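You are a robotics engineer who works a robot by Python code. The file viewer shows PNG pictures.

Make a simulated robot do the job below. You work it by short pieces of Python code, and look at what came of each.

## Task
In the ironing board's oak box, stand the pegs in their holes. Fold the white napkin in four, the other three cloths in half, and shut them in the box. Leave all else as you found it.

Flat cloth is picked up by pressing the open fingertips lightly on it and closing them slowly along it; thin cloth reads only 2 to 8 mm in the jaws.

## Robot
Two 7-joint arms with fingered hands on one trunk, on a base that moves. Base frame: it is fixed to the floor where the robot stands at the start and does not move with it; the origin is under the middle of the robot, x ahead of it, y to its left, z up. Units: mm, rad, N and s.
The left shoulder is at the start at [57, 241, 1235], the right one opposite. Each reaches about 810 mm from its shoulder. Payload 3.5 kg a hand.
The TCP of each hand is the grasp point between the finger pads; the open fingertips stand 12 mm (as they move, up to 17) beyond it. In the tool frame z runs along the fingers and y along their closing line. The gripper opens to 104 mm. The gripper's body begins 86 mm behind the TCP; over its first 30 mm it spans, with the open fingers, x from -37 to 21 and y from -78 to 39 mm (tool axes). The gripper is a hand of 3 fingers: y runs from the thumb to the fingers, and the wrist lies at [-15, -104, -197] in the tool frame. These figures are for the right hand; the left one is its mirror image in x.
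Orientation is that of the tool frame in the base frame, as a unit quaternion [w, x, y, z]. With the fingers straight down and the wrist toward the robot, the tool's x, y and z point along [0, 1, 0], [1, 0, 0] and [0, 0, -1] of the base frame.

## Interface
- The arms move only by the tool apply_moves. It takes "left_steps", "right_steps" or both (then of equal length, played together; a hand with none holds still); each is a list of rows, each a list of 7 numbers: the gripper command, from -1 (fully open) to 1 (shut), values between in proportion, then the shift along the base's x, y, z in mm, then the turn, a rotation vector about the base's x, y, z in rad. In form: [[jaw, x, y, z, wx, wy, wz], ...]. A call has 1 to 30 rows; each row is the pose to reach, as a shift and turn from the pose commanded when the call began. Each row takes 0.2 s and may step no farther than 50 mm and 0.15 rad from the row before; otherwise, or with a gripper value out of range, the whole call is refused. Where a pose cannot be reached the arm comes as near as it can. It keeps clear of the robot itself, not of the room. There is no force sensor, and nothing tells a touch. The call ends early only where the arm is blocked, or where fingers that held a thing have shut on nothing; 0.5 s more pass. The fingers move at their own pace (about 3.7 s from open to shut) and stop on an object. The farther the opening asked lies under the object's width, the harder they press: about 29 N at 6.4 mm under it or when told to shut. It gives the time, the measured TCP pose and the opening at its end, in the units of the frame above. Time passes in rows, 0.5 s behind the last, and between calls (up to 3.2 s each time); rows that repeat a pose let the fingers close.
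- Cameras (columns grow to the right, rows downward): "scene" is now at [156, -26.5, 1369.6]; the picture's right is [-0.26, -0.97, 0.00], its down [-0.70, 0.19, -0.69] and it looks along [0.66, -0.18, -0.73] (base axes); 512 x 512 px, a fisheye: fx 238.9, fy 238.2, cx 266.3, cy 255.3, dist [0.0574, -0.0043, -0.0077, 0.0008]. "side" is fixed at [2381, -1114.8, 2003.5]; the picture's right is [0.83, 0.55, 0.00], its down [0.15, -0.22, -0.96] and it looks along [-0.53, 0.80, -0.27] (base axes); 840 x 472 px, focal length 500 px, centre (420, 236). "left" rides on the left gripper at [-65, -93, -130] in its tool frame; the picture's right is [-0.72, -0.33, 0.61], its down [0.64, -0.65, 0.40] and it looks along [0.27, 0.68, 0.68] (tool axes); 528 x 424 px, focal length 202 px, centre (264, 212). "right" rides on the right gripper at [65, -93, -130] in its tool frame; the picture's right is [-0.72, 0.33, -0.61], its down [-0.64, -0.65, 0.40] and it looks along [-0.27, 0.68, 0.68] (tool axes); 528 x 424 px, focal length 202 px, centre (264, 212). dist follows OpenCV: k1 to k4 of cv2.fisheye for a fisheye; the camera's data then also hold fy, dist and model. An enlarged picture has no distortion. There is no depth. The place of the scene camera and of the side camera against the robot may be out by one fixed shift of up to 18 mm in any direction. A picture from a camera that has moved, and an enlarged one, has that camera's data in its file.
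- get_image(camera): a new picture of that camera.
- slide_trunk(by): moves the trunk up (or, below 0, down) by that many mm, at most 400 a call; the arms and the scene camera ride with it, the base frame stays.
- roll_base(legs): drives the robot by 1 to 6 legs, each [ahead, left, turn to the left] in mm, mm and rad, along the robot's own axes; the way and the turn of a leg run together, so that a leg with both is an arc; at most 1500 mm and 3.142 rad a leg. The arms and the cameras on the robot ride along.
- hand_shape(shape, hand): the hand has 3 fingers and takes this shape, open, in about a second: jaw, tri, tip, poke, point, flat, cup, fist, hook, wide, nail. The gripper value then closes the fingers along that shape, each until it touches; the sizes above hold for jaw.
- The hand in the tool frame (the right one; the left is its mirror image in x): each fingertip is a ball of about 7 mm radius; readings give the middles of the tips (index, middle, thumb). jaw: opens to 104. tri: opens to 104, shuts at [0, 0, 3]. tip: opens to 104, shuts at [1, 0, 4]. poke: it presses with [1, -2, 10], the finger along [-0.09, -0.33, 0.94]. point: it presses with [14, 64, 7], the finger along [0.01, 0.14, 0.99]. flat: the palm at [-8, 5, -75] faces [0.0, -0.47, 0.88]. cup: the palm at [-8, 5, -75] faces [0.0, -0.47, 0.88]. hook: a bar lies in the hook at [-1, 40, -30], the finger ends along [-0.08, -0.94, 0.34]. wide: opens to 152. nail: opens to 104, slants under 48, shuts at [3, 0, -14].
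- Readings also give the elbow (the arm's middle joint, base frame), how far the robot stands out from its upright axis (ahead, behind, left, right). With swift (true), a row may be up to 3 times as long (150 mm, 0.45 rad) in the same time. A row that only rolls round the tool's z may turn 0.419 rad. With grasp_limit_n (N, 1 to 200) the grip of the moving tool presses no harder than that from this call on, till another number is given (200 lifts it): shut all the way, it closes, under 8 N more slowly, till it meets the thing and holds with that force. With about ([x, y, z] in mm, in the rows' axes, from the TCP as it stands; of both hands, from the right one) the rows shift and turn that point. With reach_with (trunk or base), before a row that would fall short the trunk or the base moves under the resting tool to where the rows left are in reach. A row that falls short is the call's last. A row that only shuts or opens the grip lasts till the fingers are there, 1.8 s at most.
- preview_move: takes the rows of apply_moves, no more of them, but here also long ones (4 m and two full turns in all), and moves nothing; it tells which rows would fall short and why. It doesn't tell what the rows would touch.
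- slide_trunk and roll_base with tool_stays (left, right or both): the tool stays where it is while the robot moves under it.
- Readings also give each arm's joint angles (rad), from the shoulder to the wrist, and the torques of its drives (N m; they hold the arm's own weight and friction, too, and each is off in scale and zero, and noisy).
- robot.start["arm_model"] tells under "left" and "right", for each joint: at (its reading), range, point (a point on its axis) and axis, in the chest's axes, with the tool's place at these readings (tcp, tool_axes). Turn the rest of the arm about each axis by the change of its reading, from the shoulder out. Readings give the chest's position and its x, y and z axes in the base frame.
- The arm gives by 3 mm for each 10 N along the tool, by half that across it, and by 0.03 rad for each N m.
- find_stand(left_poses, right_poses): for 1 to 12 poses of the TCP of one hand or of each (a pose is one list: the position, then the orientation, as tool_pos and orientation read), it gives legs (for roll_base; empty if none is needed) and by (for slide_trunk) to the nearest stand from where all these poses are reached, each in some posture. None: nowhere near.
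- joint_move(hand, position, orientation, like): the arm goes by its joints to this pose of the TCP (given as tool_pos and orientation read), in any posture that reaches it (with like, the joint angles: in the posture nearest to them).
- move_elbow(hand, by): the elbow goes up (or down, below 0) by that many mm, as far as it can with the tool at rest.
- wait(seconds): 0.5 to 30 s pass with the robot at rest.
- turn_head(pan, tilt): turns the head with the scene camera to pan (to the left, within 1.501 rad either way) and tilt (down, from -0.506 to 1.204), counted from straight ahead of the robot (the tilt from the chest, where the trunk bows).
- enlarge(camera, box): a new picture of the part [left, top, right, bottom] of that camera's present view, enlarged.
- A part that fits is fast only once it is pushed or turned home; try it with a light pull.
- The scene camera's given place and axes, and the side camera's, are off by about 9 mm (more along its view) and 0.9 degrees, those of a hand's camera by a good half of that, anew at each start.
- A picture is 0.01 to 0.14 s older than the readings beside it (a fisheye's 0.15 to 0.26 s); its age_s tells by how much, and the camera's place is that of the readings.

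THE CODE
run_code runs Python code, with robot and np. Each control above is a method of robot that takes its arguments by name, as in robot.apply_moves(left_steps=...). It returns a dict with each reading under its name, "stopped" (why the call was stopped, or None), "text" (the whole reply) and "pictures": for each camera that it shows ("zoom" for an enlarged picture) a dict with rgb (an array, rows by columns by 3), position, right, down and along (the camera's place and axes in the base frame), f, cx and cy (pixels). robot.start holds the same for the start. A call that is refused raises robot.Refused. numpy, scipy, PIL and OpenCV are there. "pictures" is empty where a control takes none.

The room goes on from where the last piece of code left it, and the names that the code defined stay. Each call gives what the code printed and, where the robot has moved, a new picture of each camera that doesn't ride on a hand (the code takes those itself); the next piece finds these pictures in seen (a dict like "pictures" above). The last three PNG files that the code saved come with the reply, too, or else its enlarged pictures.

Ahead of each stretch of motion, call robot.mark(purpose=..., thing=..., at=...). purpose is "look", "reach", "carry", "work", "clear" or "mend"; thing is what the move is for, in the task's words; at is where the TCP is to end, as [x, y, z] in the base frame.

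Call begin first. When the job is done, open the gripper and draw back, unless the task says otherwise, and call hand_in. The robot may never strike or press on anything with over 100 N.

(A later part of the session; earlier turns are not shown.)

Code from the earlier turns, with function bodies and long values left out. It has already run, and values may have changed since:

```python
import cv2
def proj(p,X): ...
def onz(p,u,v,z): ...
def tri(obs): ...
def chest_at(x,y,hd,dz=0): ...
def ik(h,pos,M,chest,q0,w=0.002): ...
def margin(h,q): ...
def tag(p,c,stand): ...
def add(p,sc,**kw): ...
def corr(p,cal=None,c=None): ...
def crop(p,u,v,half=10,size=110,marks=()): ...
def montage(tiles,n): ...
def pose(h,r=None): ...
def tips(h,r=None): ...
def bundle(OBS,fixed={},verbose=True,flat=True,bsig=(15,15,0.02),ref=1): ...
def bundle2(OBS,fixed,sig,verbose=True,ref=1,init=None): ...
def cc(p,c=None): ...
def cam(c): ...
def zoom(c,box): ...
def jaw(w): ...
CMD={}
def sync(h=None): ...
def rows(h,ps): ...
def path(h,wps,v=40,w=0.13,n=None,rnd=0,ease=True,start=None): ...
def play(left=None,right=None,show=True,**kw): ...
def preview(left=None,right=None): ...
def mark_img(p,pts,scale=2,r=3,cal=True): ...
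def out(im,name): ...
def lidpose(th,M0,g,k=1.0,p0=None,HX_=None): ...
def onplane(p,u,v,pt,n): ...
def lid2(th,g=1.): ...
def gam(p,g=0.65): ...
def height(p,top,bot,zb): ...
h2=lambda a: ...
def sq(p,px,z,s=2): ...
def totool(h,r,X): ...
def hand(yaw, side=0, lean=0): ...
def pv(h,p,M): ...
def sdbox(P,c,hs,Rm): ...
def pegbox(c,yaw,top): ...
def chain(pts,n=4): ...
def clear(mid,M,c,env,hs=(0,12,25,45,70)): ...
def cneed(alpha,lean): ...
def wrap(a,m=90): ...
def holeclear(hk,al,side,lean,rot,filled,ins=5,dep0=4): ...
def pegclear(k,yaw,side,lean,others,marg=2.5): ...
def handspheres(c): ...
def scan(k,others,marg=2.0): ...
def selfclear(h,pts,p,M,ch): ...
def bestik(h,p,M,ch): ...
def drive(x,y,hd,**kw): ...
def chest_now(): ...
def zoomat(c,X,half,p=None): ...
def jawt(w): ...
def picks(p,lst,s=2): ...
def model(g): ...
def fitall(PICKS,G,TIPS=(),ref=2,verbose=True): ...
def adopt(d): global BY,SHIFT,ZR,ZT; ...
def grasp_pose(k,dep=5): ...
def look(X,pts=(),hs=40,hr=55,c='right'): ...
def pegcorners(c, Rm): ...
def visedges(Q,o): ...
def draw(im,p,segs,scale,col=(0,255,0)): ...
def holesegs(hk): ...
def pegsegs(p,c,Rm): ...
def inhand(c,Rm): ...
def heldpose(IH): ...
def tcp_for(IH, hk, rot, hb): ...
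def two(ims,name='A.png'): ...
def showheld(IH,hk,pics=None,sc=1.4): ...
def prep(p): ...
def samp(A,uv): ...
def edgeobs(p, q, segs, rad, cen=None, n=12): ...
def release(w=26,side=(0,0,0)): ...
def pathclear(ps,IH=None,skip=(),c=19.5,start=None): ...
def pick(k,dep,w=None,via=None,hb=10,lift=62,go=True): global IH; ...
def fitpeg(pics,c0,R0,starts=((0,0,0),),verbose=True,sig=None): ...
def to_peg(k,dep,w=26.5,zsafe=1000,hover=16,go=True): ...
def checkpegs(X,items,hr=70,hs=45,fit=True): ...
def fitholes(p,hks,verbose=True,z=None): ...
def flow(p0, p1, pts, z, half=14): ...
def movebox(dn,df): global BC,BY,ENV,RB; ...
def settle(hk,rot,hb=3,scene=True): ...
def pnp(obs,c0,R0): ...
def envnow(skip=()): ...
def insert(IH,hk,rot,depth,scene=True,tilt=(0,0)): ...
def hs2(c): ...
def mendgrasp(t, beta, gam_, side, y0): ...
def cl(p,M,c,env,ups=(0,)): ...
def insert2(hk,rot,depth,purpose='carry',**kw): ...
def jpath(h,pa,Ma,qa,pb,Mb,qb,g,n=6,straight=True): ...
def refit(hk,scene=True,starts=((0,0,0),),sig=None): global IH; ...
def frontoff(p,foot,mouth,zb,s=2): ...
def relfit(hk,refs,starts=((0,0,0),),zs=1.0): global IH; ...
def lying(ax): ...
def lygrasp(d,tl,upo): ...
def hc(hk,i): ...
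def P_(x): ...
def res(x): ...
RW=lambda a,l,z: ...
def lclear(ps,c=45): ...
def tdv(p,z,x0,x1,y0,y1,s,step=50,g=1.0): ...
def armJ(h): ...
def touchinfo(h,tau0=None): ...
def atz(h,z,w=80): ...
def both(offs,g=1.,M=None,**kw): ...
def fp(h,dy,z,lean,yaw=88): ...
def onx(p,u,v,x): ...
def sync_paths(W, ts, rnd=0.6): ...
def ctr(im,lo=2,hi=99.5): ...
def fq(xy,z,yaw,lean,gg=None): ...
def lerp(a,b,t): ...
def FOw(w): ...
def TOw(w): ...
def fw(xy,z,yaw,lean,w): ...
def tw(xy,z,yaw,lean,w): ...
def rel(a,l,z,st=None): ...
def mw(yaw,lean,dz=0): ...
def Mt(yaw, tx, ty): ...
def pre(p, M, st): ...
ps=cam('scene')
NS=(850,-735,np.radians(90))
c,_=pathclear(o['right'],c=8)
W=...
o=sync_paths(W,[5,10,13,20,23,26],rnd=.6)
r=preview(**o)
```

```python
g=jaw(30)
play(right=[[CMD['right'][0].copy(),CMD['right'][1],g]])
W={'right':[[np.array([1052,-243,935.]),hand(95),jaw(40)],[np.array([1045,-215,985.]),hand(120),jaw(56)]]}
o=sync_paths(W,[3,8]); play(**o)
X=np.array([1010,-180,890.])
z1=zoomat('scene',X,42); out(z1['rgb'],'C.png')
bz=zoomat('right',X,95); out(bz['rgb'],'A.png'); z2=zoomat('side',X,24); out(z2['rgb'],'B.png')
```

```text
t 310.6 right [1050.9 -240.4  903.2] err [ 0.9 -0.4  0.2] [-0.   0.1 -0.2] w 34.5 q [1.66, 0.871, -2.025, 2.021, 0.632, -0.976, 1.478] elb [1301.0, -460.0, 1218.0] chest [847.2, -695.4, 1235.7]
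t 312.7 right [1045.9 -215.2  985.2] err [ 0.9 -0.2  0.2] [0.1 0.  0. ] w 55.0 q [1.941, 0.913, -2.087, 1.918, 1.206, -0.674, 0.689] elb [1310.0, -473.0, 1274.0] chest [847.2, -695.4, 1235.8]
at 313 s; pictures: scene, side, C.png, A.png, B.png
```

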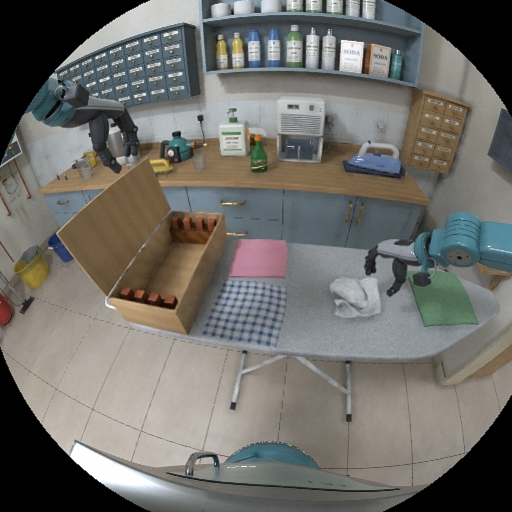

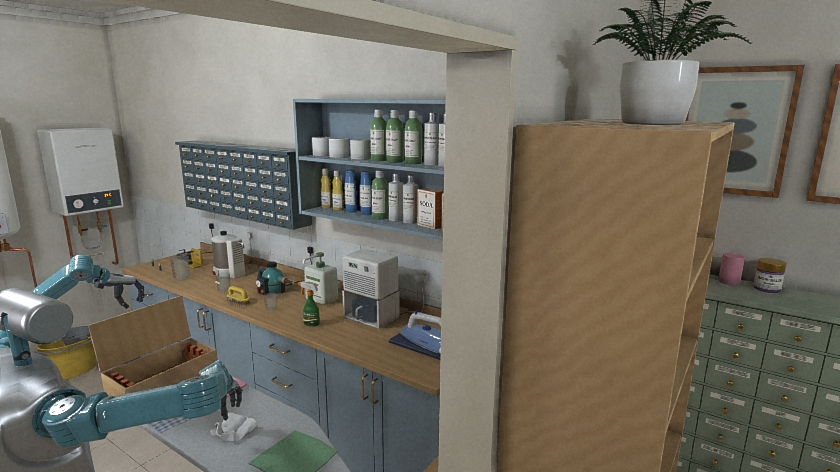

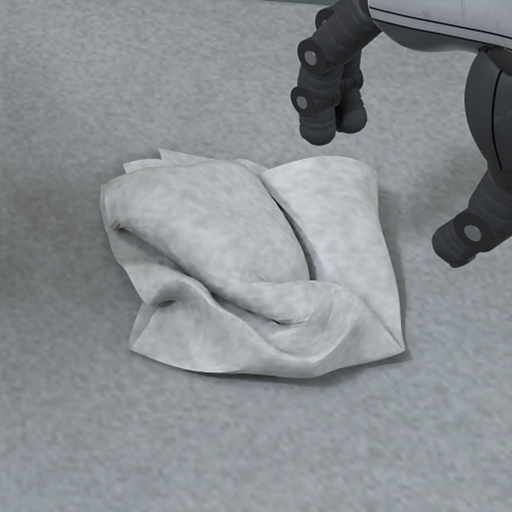

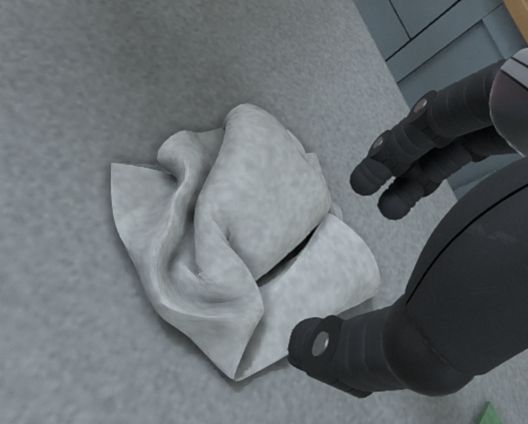

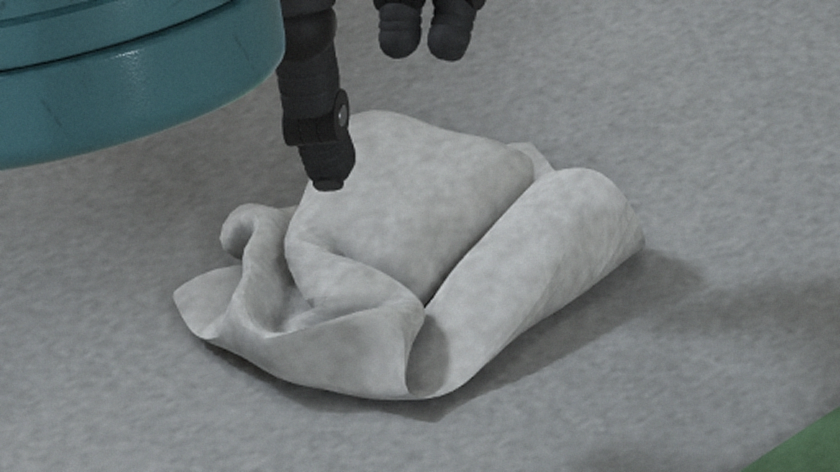

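```python
S_,Z_,B_=cc(z1),cc(z2),cc(bz)
print('lobe end',tri([(S_,106,190),(B_,240,104)]),tri([(S_,106,190),(Z_,385,111)]),tri([(Z_,385,111),(B_,243,104)]))
print('lobe left tip',tri([(S_,115,228),(B_,225,128)]))
print('ridge end',tri([(S_,129,349),(B_,112,164),(Z_,175,292)]))
print('apex',tri([(S_,405,350),(B_,235,381),(Z_,440,398)]))
print('fold end L',tri([(S_,377,170),(B_,381,285),(Z_,645,240)]))
print('lobe right end',tri([(S_,258,172),(B_,330,212),(Z_,533,170)]))
print('corners',onz(S_,160,149,882),onz(S_,123,164,882),onz(S_,101,185,882))
a=zoomat('scene',np.array([975,-150,900.]),22); b=zoomat('right',np.array([975,-150,900.]),45); two([ctr(a['rgb']),ctr(b['rgb'])],'A.png')
out(tdv(z1,895,920,1100,-280,-90,4.5,step=25),'B.png')
```

```text
lobe end (array([ 947.53, -170.58,  905.55]), array([1.74, 1.74])) (array([ 950.61, -153.33,  896.99]), array([5.71, 5.71])) (array([ 940.89, -149.02,  889.45]), array([7.51, 7.51]))
lobe left tip (array([ 954.18, -177.34,  887.97]), array([0.07, 0.07]))
ridge end (array([ 956.11, -242.47,  882.27]), array([0.84, 0.74, 0.85]))
apex (array([1080.83, -229.91,  882.2 ]), array([0.59, 2.36, 2.77]))
fold end L (array([1083.54, -137.86,  899.03]), array([2.58, 4.31, 5.54]))
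lobe right end (array([1026.41, -143.88,  900.96]), array([0.81, 1.02, 1.2 ]))
corners [ 984.4  -116.16  882.  ] [ 963.78 -128.93  882.  ] [ 951.04 -144.75  882.  ]
at 313 s; pictures: A.png, B.png
```

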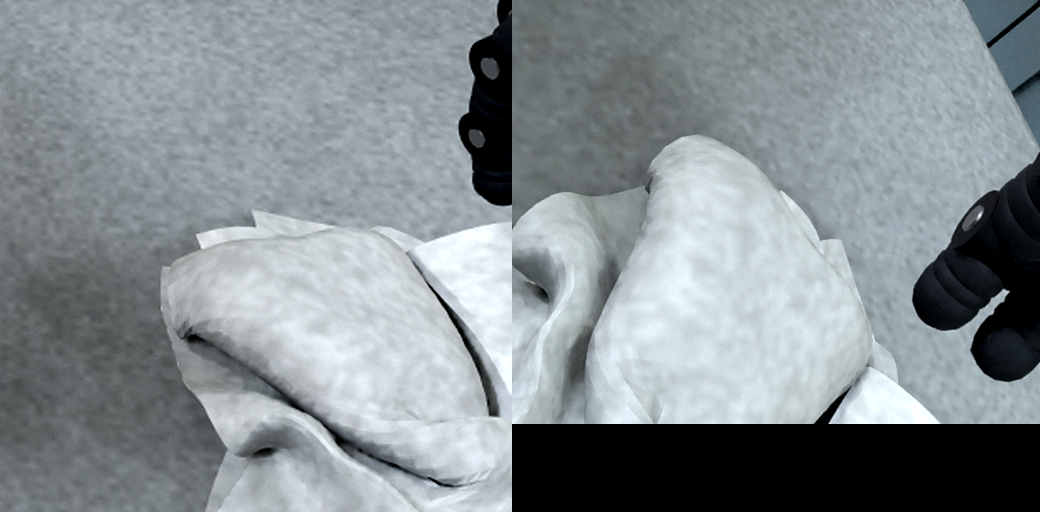

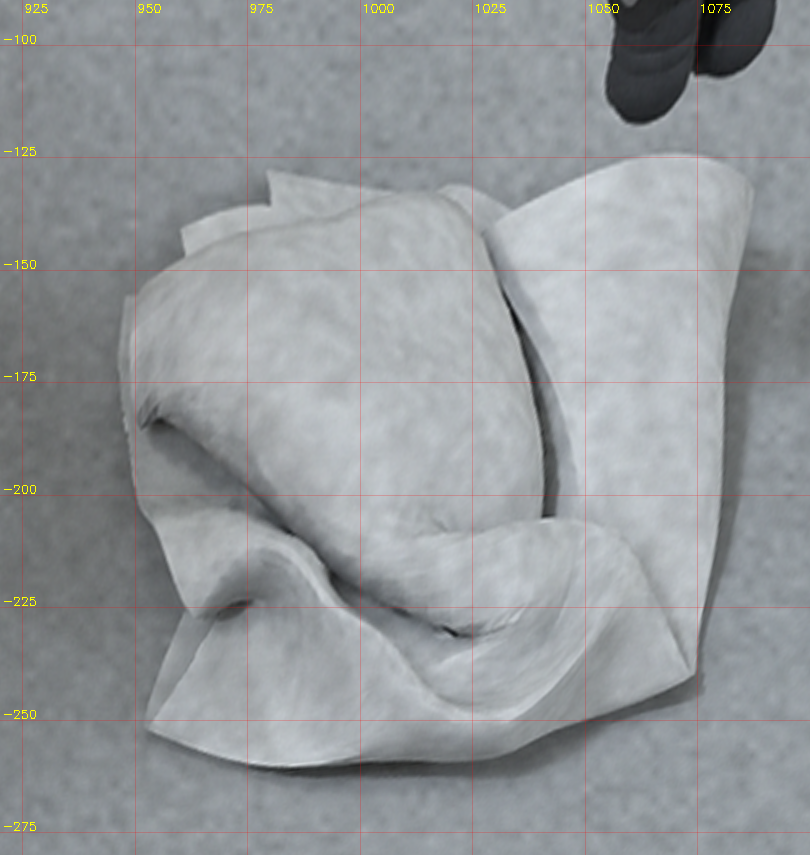

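```python
g=jaw(49); PT=np.array([967.,-170.]); Mp=hand(82)
W={'right':[[np.r_[PT+[12,-6],955],hand(88),g],[np.r_[PT,930],Mp,g],[np.r_[PT,899],Mp,g]]}
o=sync_paths(W,[7,10,14],rnd=.5)
r=preview(**o)
if 'every row' in r['text']:
    robot.mark(purpose='mend',thing='white napkin',at=[float(PT[0]),float(PT[1]),899.])
    play(**o); print(tips('right').round(1))
    X=np.array([975,-170,895.])
    z1=zoomat('scene',X,30); out(z1['rgb'],'C.png')
    bz=zoomat('right',X,70); out(bz['rgb'],'A.png'); z2=zoomat('side',X,20); out(z2['rgb'],'B.png')
```

```text
every row is in reach
right fingertips at the last pose, as now bent (base frame): [[966.0, -135.0, 895.0], [983.0, -137.0, 895.0], [963.0, -206.0, 896.0]]
t 315.8 right [ 967.6 -170.2  899.2] err [ 0.6 -0.2  0.2] [0.4 0.2 0.2] w 49.5 q [1.656, 0.45, -2.005, 1.642, 0.789, -1.089, 1.686] elb [1194.0, -392.0, 1216.0] chest [847.3, -695.5, 1235.6]
[[ 965.9 -138.3  895.1]
 [ 982.2 -139.9  895.2]
 [ 963.2 -203.2  896.2]]
at 316 s; pictures: scene, side, C.png, A.png, B.png
```

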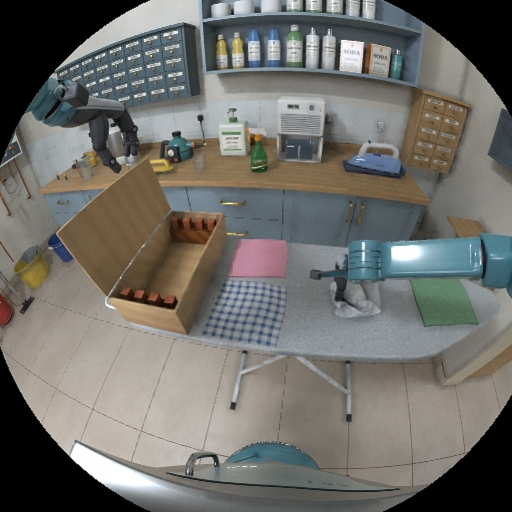

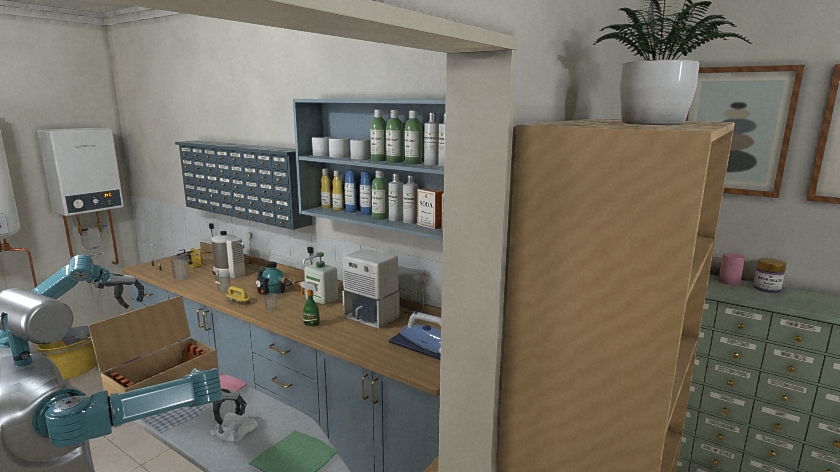

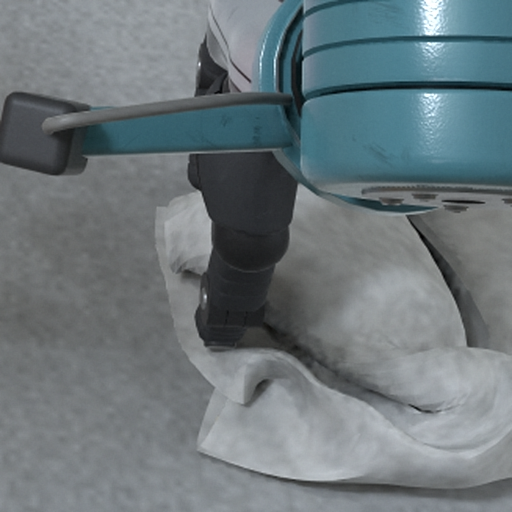

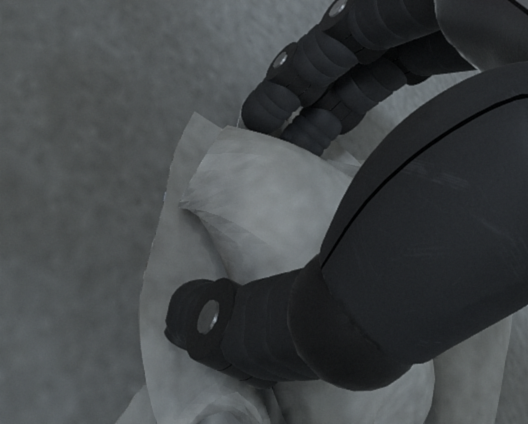

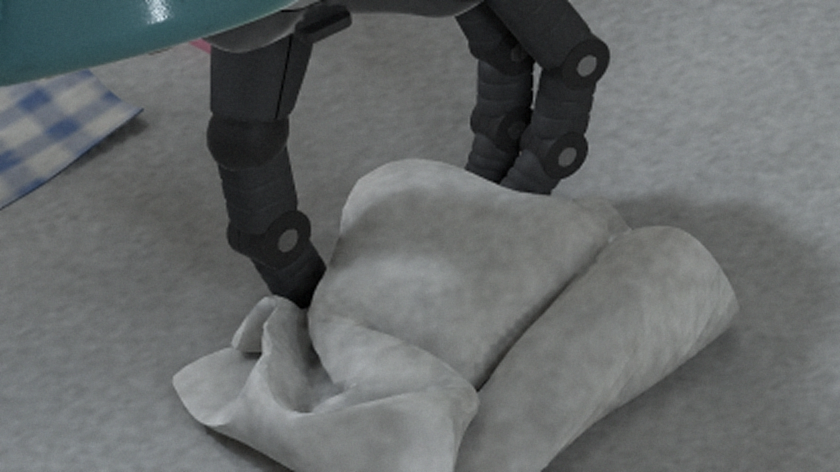

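```python
p=np.r_[PT+[4,-1],899]
play(right=[[np.r_[PT+[2,0],899],Mp,jaw(40)],[p,Mp,jaw(30)],[p,Mp,jaw(10)],[p,Mp,1.],[p,Mp,1.]],grasp_limit_n=15); print(tips('right').round(1))
X=np.array([975,-170,895.])
z1=zoomat('scene',X,30); out(z1['rgb'],'C.png')
bz=zoomat('right',X,70); out(bz['rgb'],'A.png'); z2=zoomat('side',X,20); out(z2['rgb'],'B.png')
```

```text
t 317.5 right [ 971.6 -171.2  899.3] err [ 0.6 -0.2  0.3] [0.4 0.2 0.2] w 14.5 q [1.656, 0.464, -2.005, 1.655, 0.784, -1.087, 1.684] elb [1198.0, -393.0, 1216.0] chest [847.2, -695.4, 1235.6]
[[ 968.  -160.6  897.6]
 [ 984.4 -160.8  897.1]
 [ 969.4 -174.7  900.3]]
at 318 s; pictures: scene, side, C.png, A.png, B.png
```

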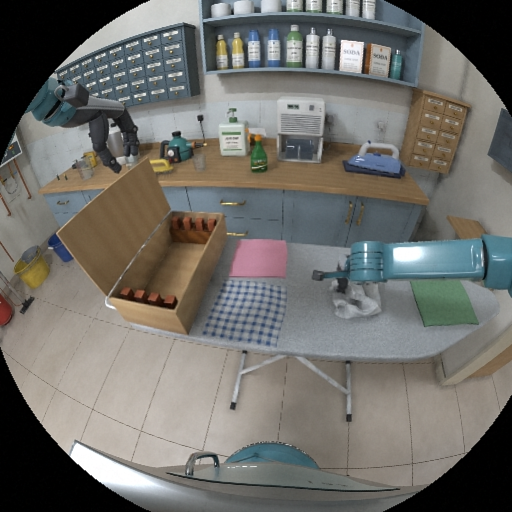

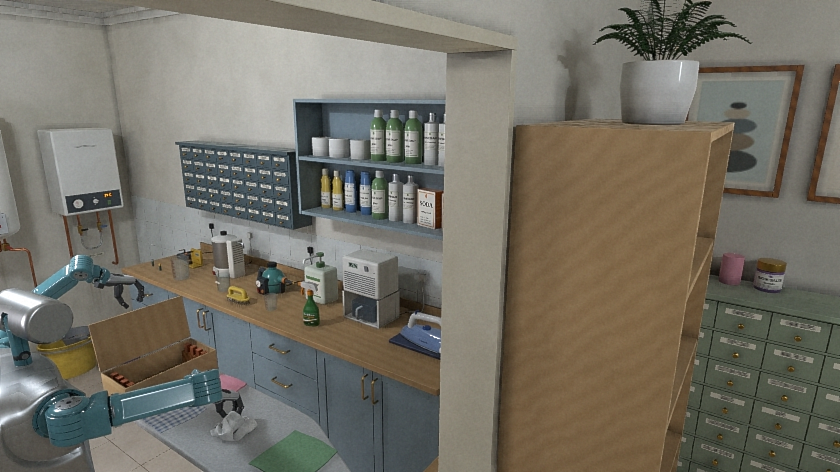

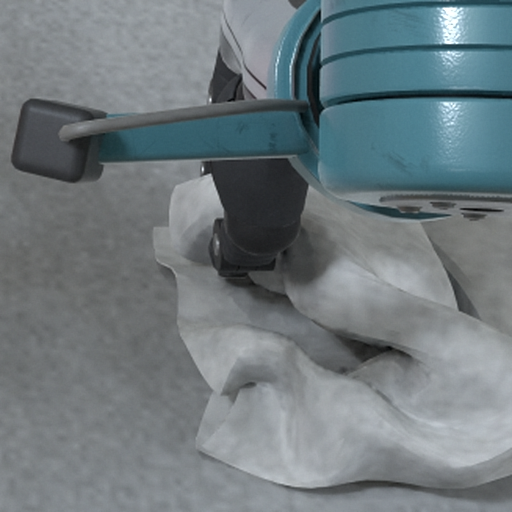

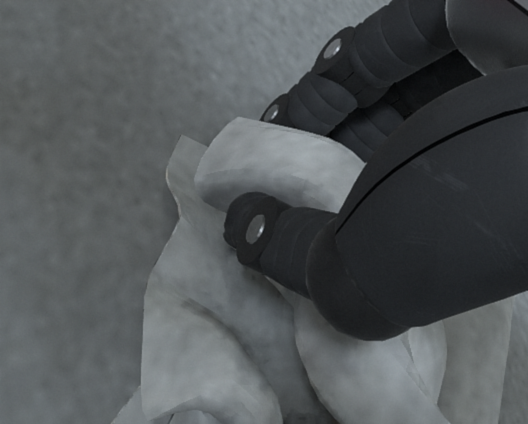

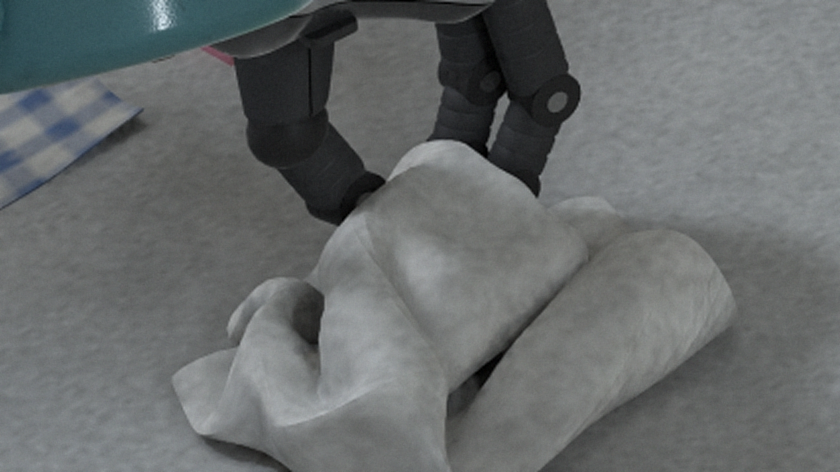

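```python
W={'right':[[np.array([985,-178,950.]),hand(85),1.],[np.array([1030,-205,1020.]),hand(95),1.],[np.array([1055,-225,1065.]),hand(105),1.]]}
o=sync_paths(W,[4,9,13],rnd=.5)
r=preview(**o)
if 'every row' in r['text']:
    play(**o)
    X=np.array([1030,-190,950.])
    z1=zoomat('scene',X,60); out(z1['rgb'],'C.png')
    bz=cam('right'); out(bz['rgb'],'A.png'); z2=zoomat('side',X,36); out(z2['rgb'],'B.png')
```

```text
every row is in reach
right fingertips at the last pose, as now bent (base frame): [[1047.0, -217.0, 1063.0], [1063.0, -212.0, 1062.0], [1056.0, -230.0, 1065.0]]
t 320.8 right [1055.3 -225.2 1065.3] err [ 0.3 -0.2  0.3] [0.1 0.2 0.2] w 6.9 q [2.04, 0.965, -1.934, 2.035, 1.213, -0.99, 0.951] elb [1320.0, -490.0, 1297.0] chest [847.1, -696.1, 1239.2]
at 321 s; pictures: scene, side, C.png, A.png, B.png
```

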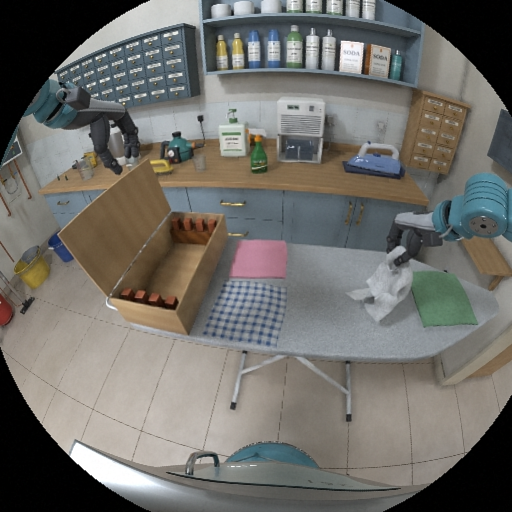

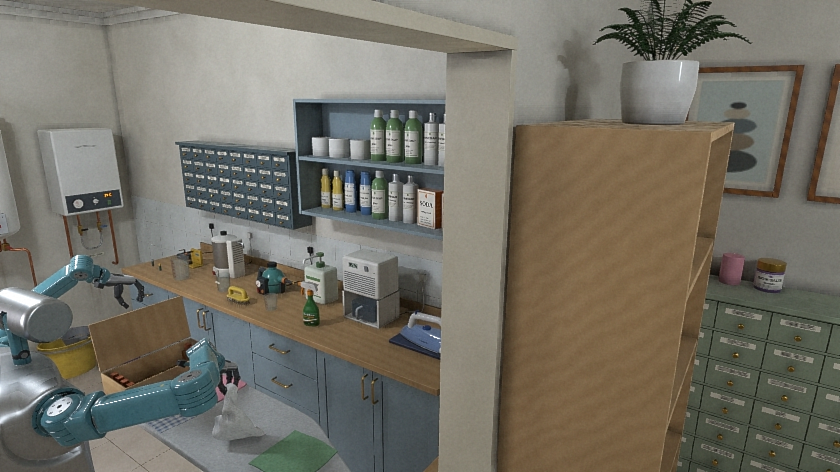

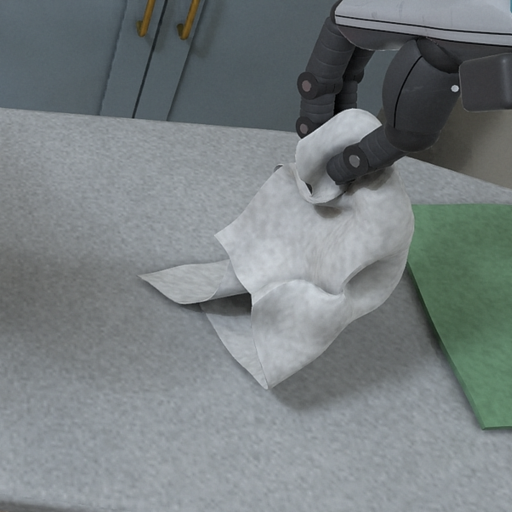

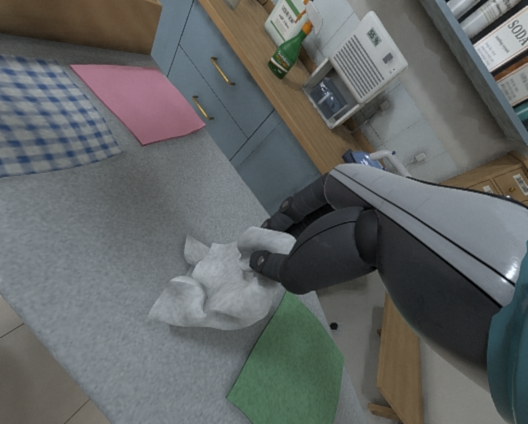

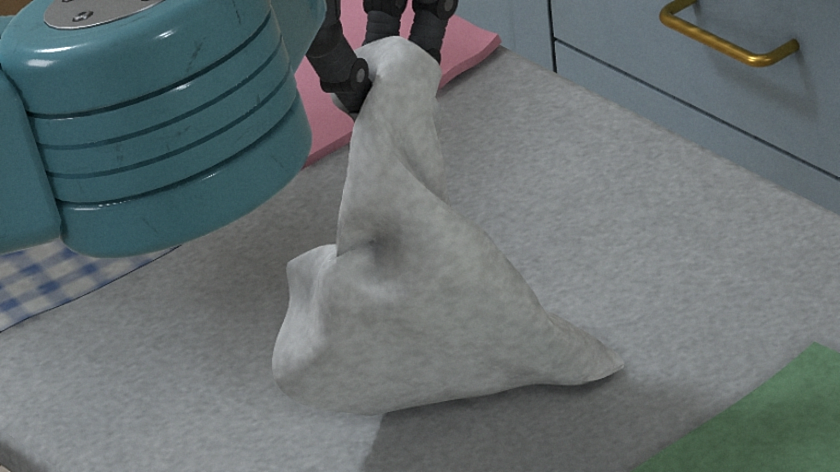

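```python
W={'right':[[np.array([1045,-190,1130.]),hand(100),1.],[np.array([1020,-120,1225.]),hand(95),1.]]}
o=sync_paths(W,[4,11],rnd=.5)
r=preview(**o)
if 'every row' in r['text']:
    play(**o)
    X=np.array([1020,-120,1070.])
    z1=zoomat('scene',X,75); out(z1['rgb'],'C.png')
    bz=cam('right'); out(bz['rgb'],'A.png'); z2=zoomat('side',X,52); out(z2['rgb'],'B.png')
```

```text
every row is in reach
right fingertips at the last pose, as now bent (base frame): [[1014.0, -113.0, 1222.0], [1031.0, -111.0, 1222.0], [1020.0, -126.0, 1224.0]]
t 323.9 right [1021.  -120.2 1224.8] err [ 1.  -0.2 -0.2] [0.1 0.1 0. ] w 6.7 q [2.204, 0.545, -1.799, 1.339, 1.576, -1.23, 0.733] elb [1219.0, -436.0, 1367.0] chest [847.2, -695.5, 1236.7]
at 326 s; pictures: scene, side, C.png, A.png, B.png
```

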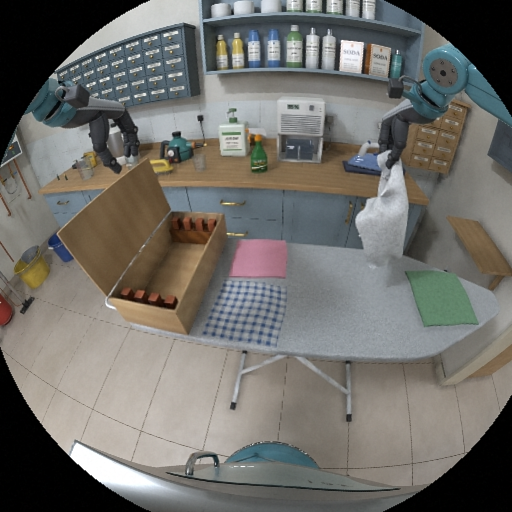

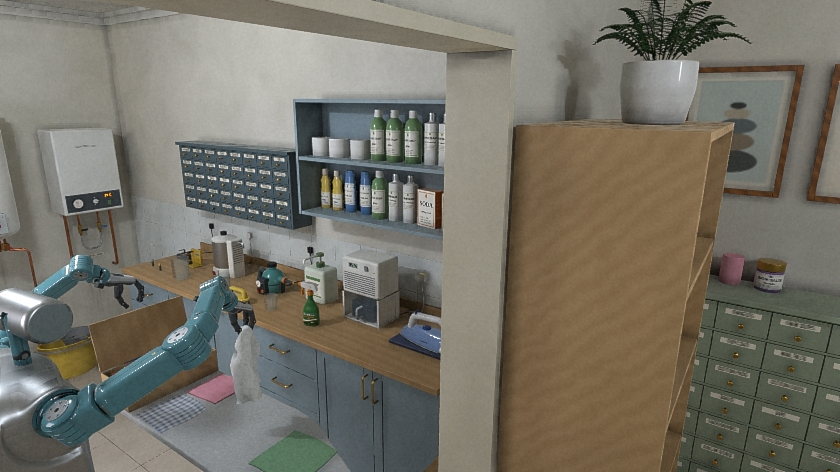

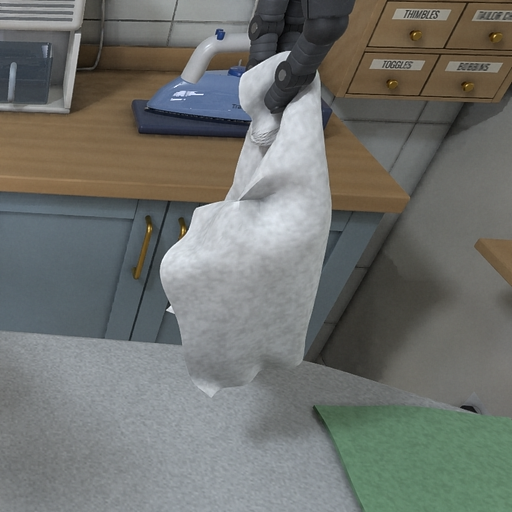

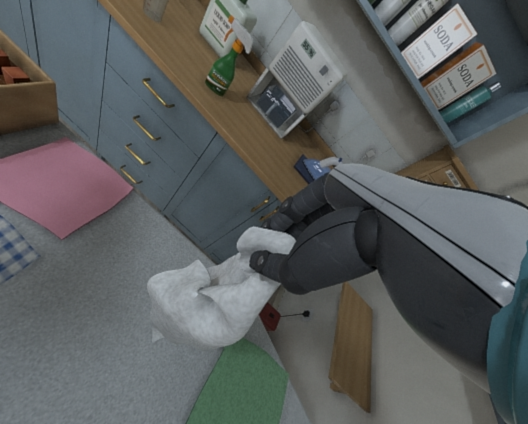

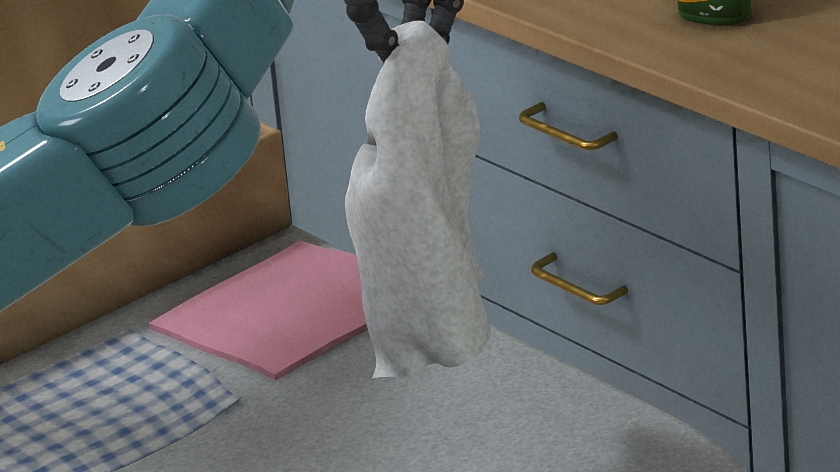

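```python
a=zoomat('scene',np.array([1000,-130,1160.]),38); b=zoomat('scene',np.array([1000,-125,1030.]),38)
two([ctr(a['rgb']),ctr(b['rgb'])],'A.png')
c=zoomat('right',np.array([995,-135,1120.]),70); out(cv2.resize(ctr(c['rgb']),None,fx=1.6,fy=1.6,interpolation=cv2.INTER_CUBIC),'B.png')
l=cam('left'); print(proj(cc(l),np.array([1000,-125,1100.]))); out(l['rgb'],'C.png')
```

```text
[[637.58  12.25]]
at 326 s; pictures: A.png, B.png, C.png
```

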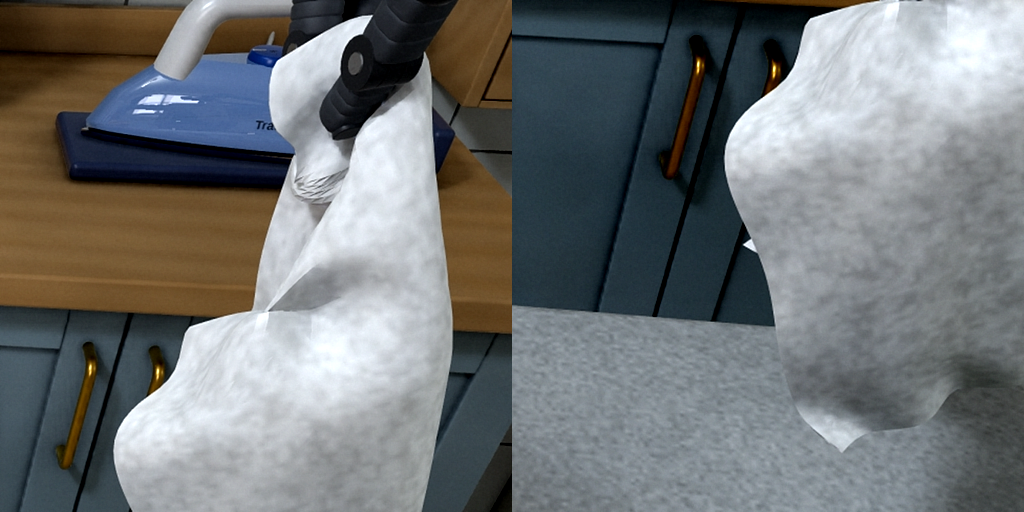

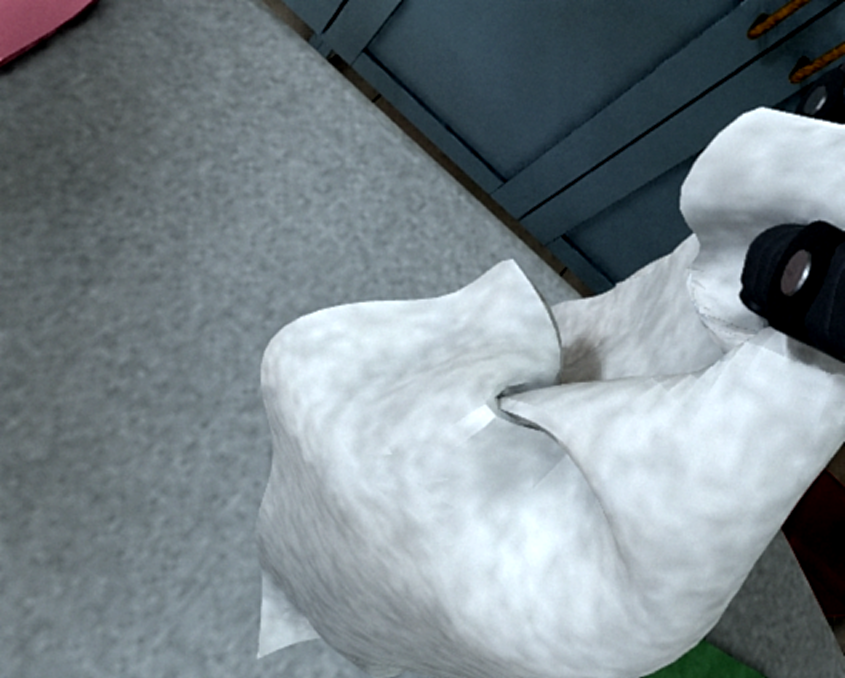

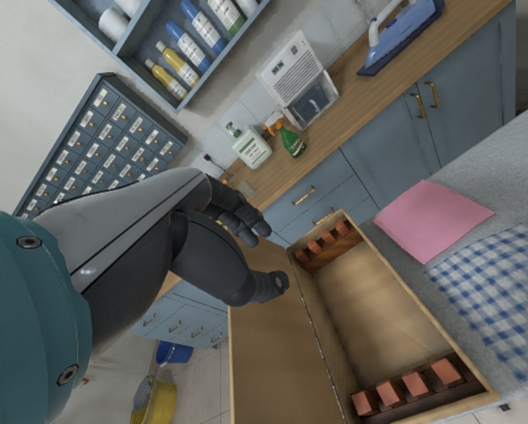

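```python
W={'right':[[np.array(p,float),hand(yw,0,ln),1.] for p,yw,ln in[((1005,-45,1175),95,5),((1004,-50,1145),95,5),((1004,-95,1100),95,5),((1010,-250,975),95,0),((1015,-315,925),95,-8),((1017,-338,906),95,-12)]]}
o=sync_paths(W,[5,7,10,20,24,27],rnd=.6)
r=preview(**o)
if 'every row' in r['text']:
    play(**o)
    X=np.array([990,-200,890.])
    z1=zoomat('scene',X,62); out(z1['rgb'],'C.png')
    bz=cam('right'); out(bz['rgb'],'A.png'); z2=zoomat('side',X,36); out(z2['rgb'],'B.png')
```

```text
every row is in reach
right fingertips at the last pose, as now bent (base frame): [[1011.0, -332.0, 901.0], [1028.0, -330.0, 902.0], [1017.0, -344.0, 906.0]]
t 331.9 right [1018.1 -338.5  905.8] err [ 1.1 -0.5 -0.2] [ 0.2  0.1 -0.1] w 6.7 q [1.782, 0.796, -2.147, 2.25, 0.813, -1.114, 1.621] elb [1285.0, -445.0, 1244.0] chest [847.2, -695.7, 1237.0]
at 332 s; pictures: scene, side, C.png, A.png, B.png
```

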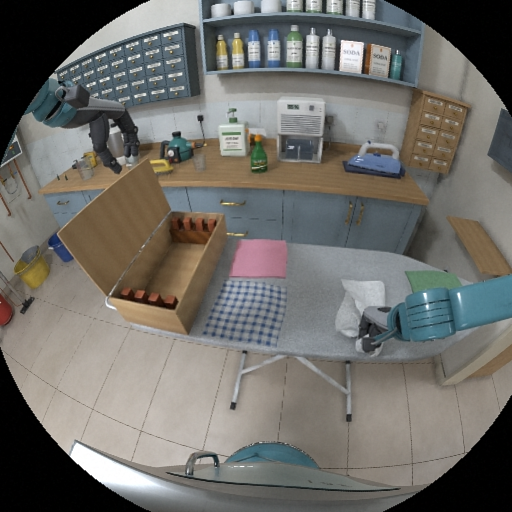

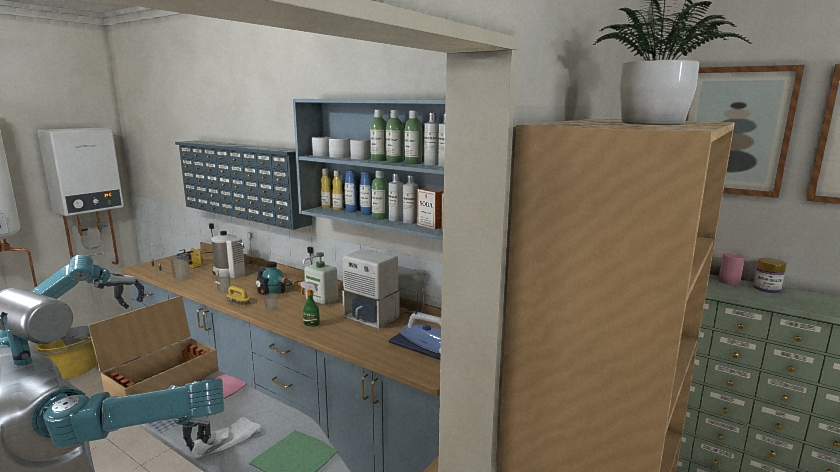

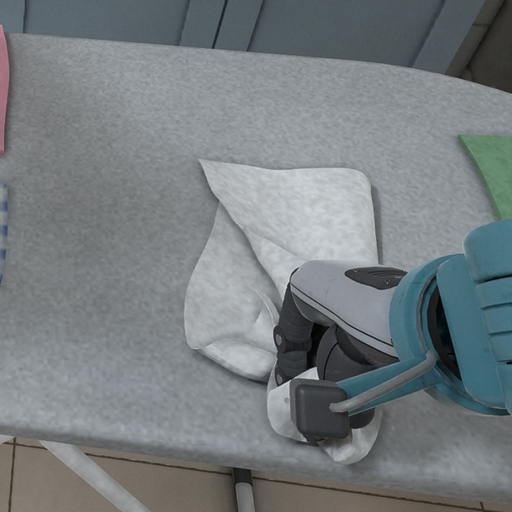

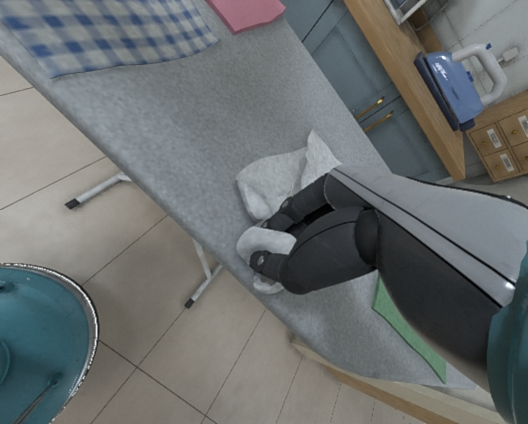

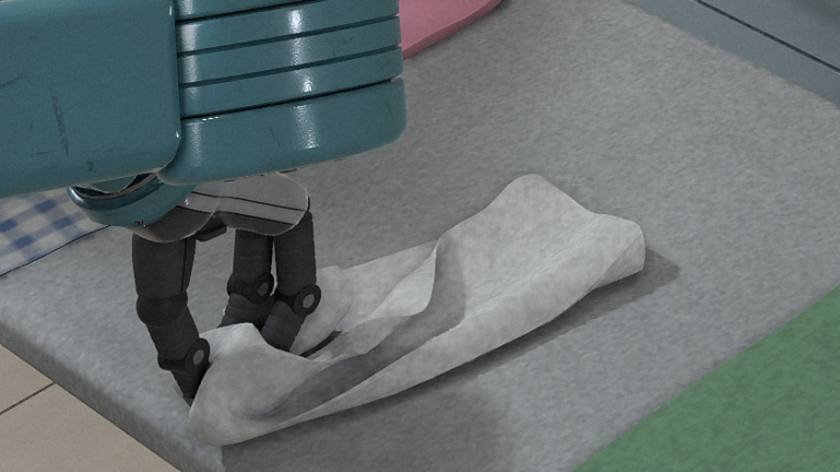

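```python
g=jaw(36)
play(right=[[CMD['right'][0].copy(),CMD['right'][1],g]])
W={'right':[[np.array([1018,-342,945.]),hand(95,0,-10),jaw(40)],[np.array([1045,-310,1000.]),hand(105,0,-10),jaw(40)]]}
o=sync_paths(W,[4,8]); play(**o)
X=np.array([1000,-230,890.])
z1=zoomat('scene',X,55); out(z1['rgb'],'C.png')
bz=zoomat('right',X,130); out(bz['rgb'],'A.png'); z2=zoomat('side',X,30); out(z2['rgb'],'B.png')
```

```text
t 333.2 right [1017.9 -338.3  906.3] err [ 0.9 -0.3  0.3] [ 0.2  0.1 -0.1] w 36.3 q [1.782, 0.794, -2.145, 2.248, 0.817, -1.115, 1.62] elb [1285.0, -445.0, 1244.0] chest [847.2, -695.8, 1237.0]
t 335.3 right [1045.4 -310.1 1000.1] err [ 0.4 -0.1  0.1] [0.  0.1 0.1] w 39.8 q [2.058, 0.962, -2.093, 2.25, 1.168, -1.042, 1.148] elb [1320.0, -489.0, 1291.0] chest [847.2, -695.2, 1234.7]
at 335 s; pictures: scene, side, C.png, A.png, B.png
```

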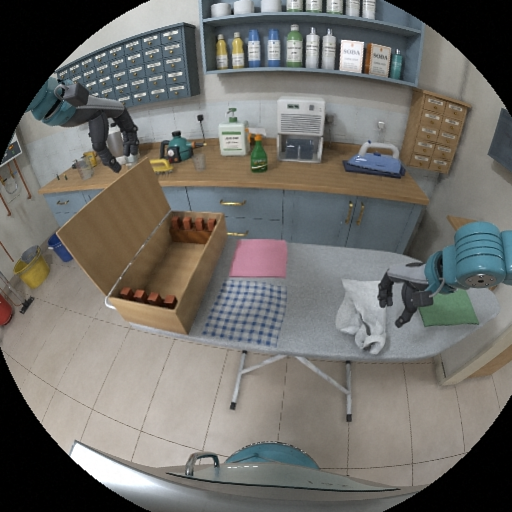

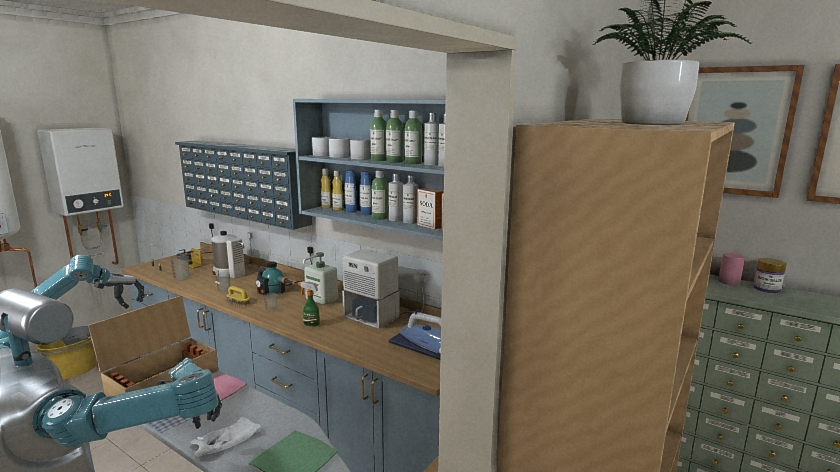

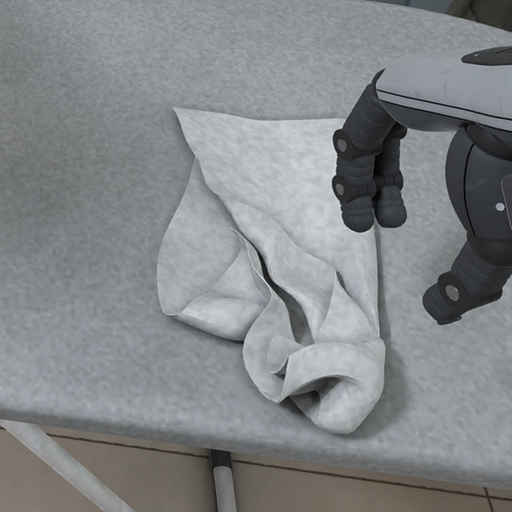

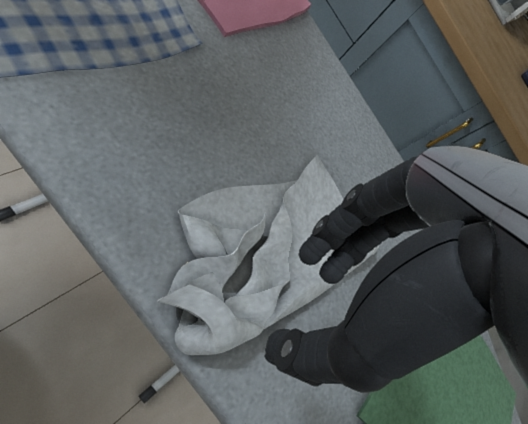

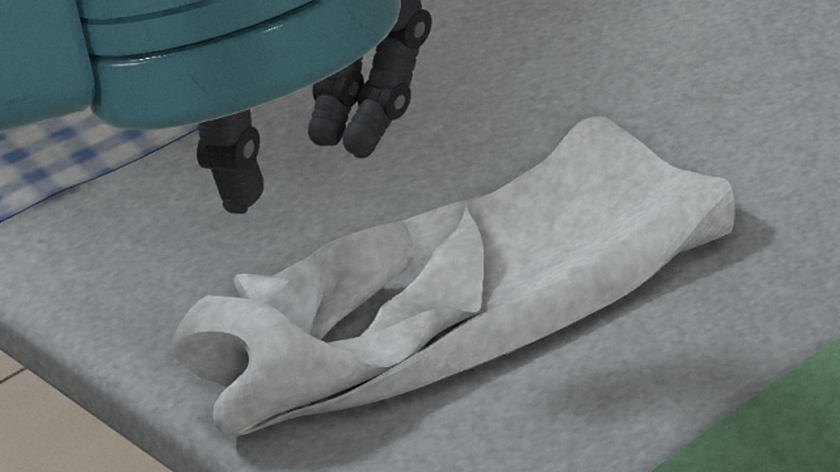

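```python
X=np.array([995,-290,895.])
a=zoomat('scene',X,30); b=zoomat('right',X,62); c=zoomat('side',X,17)
up=lambda p,s: cv2.resize(ctr(p['rgb'],1,99.8),None,fx=s,fy=s,interpolation=cv2.INTER_CUBIC)
out(up(a,1.8),'A.png'); out(up(b,1.8),'B.png'); out(up(c,1.1),'C.png')
```

```text
at 335 s; pictures: A.png, B.png, C.png
```

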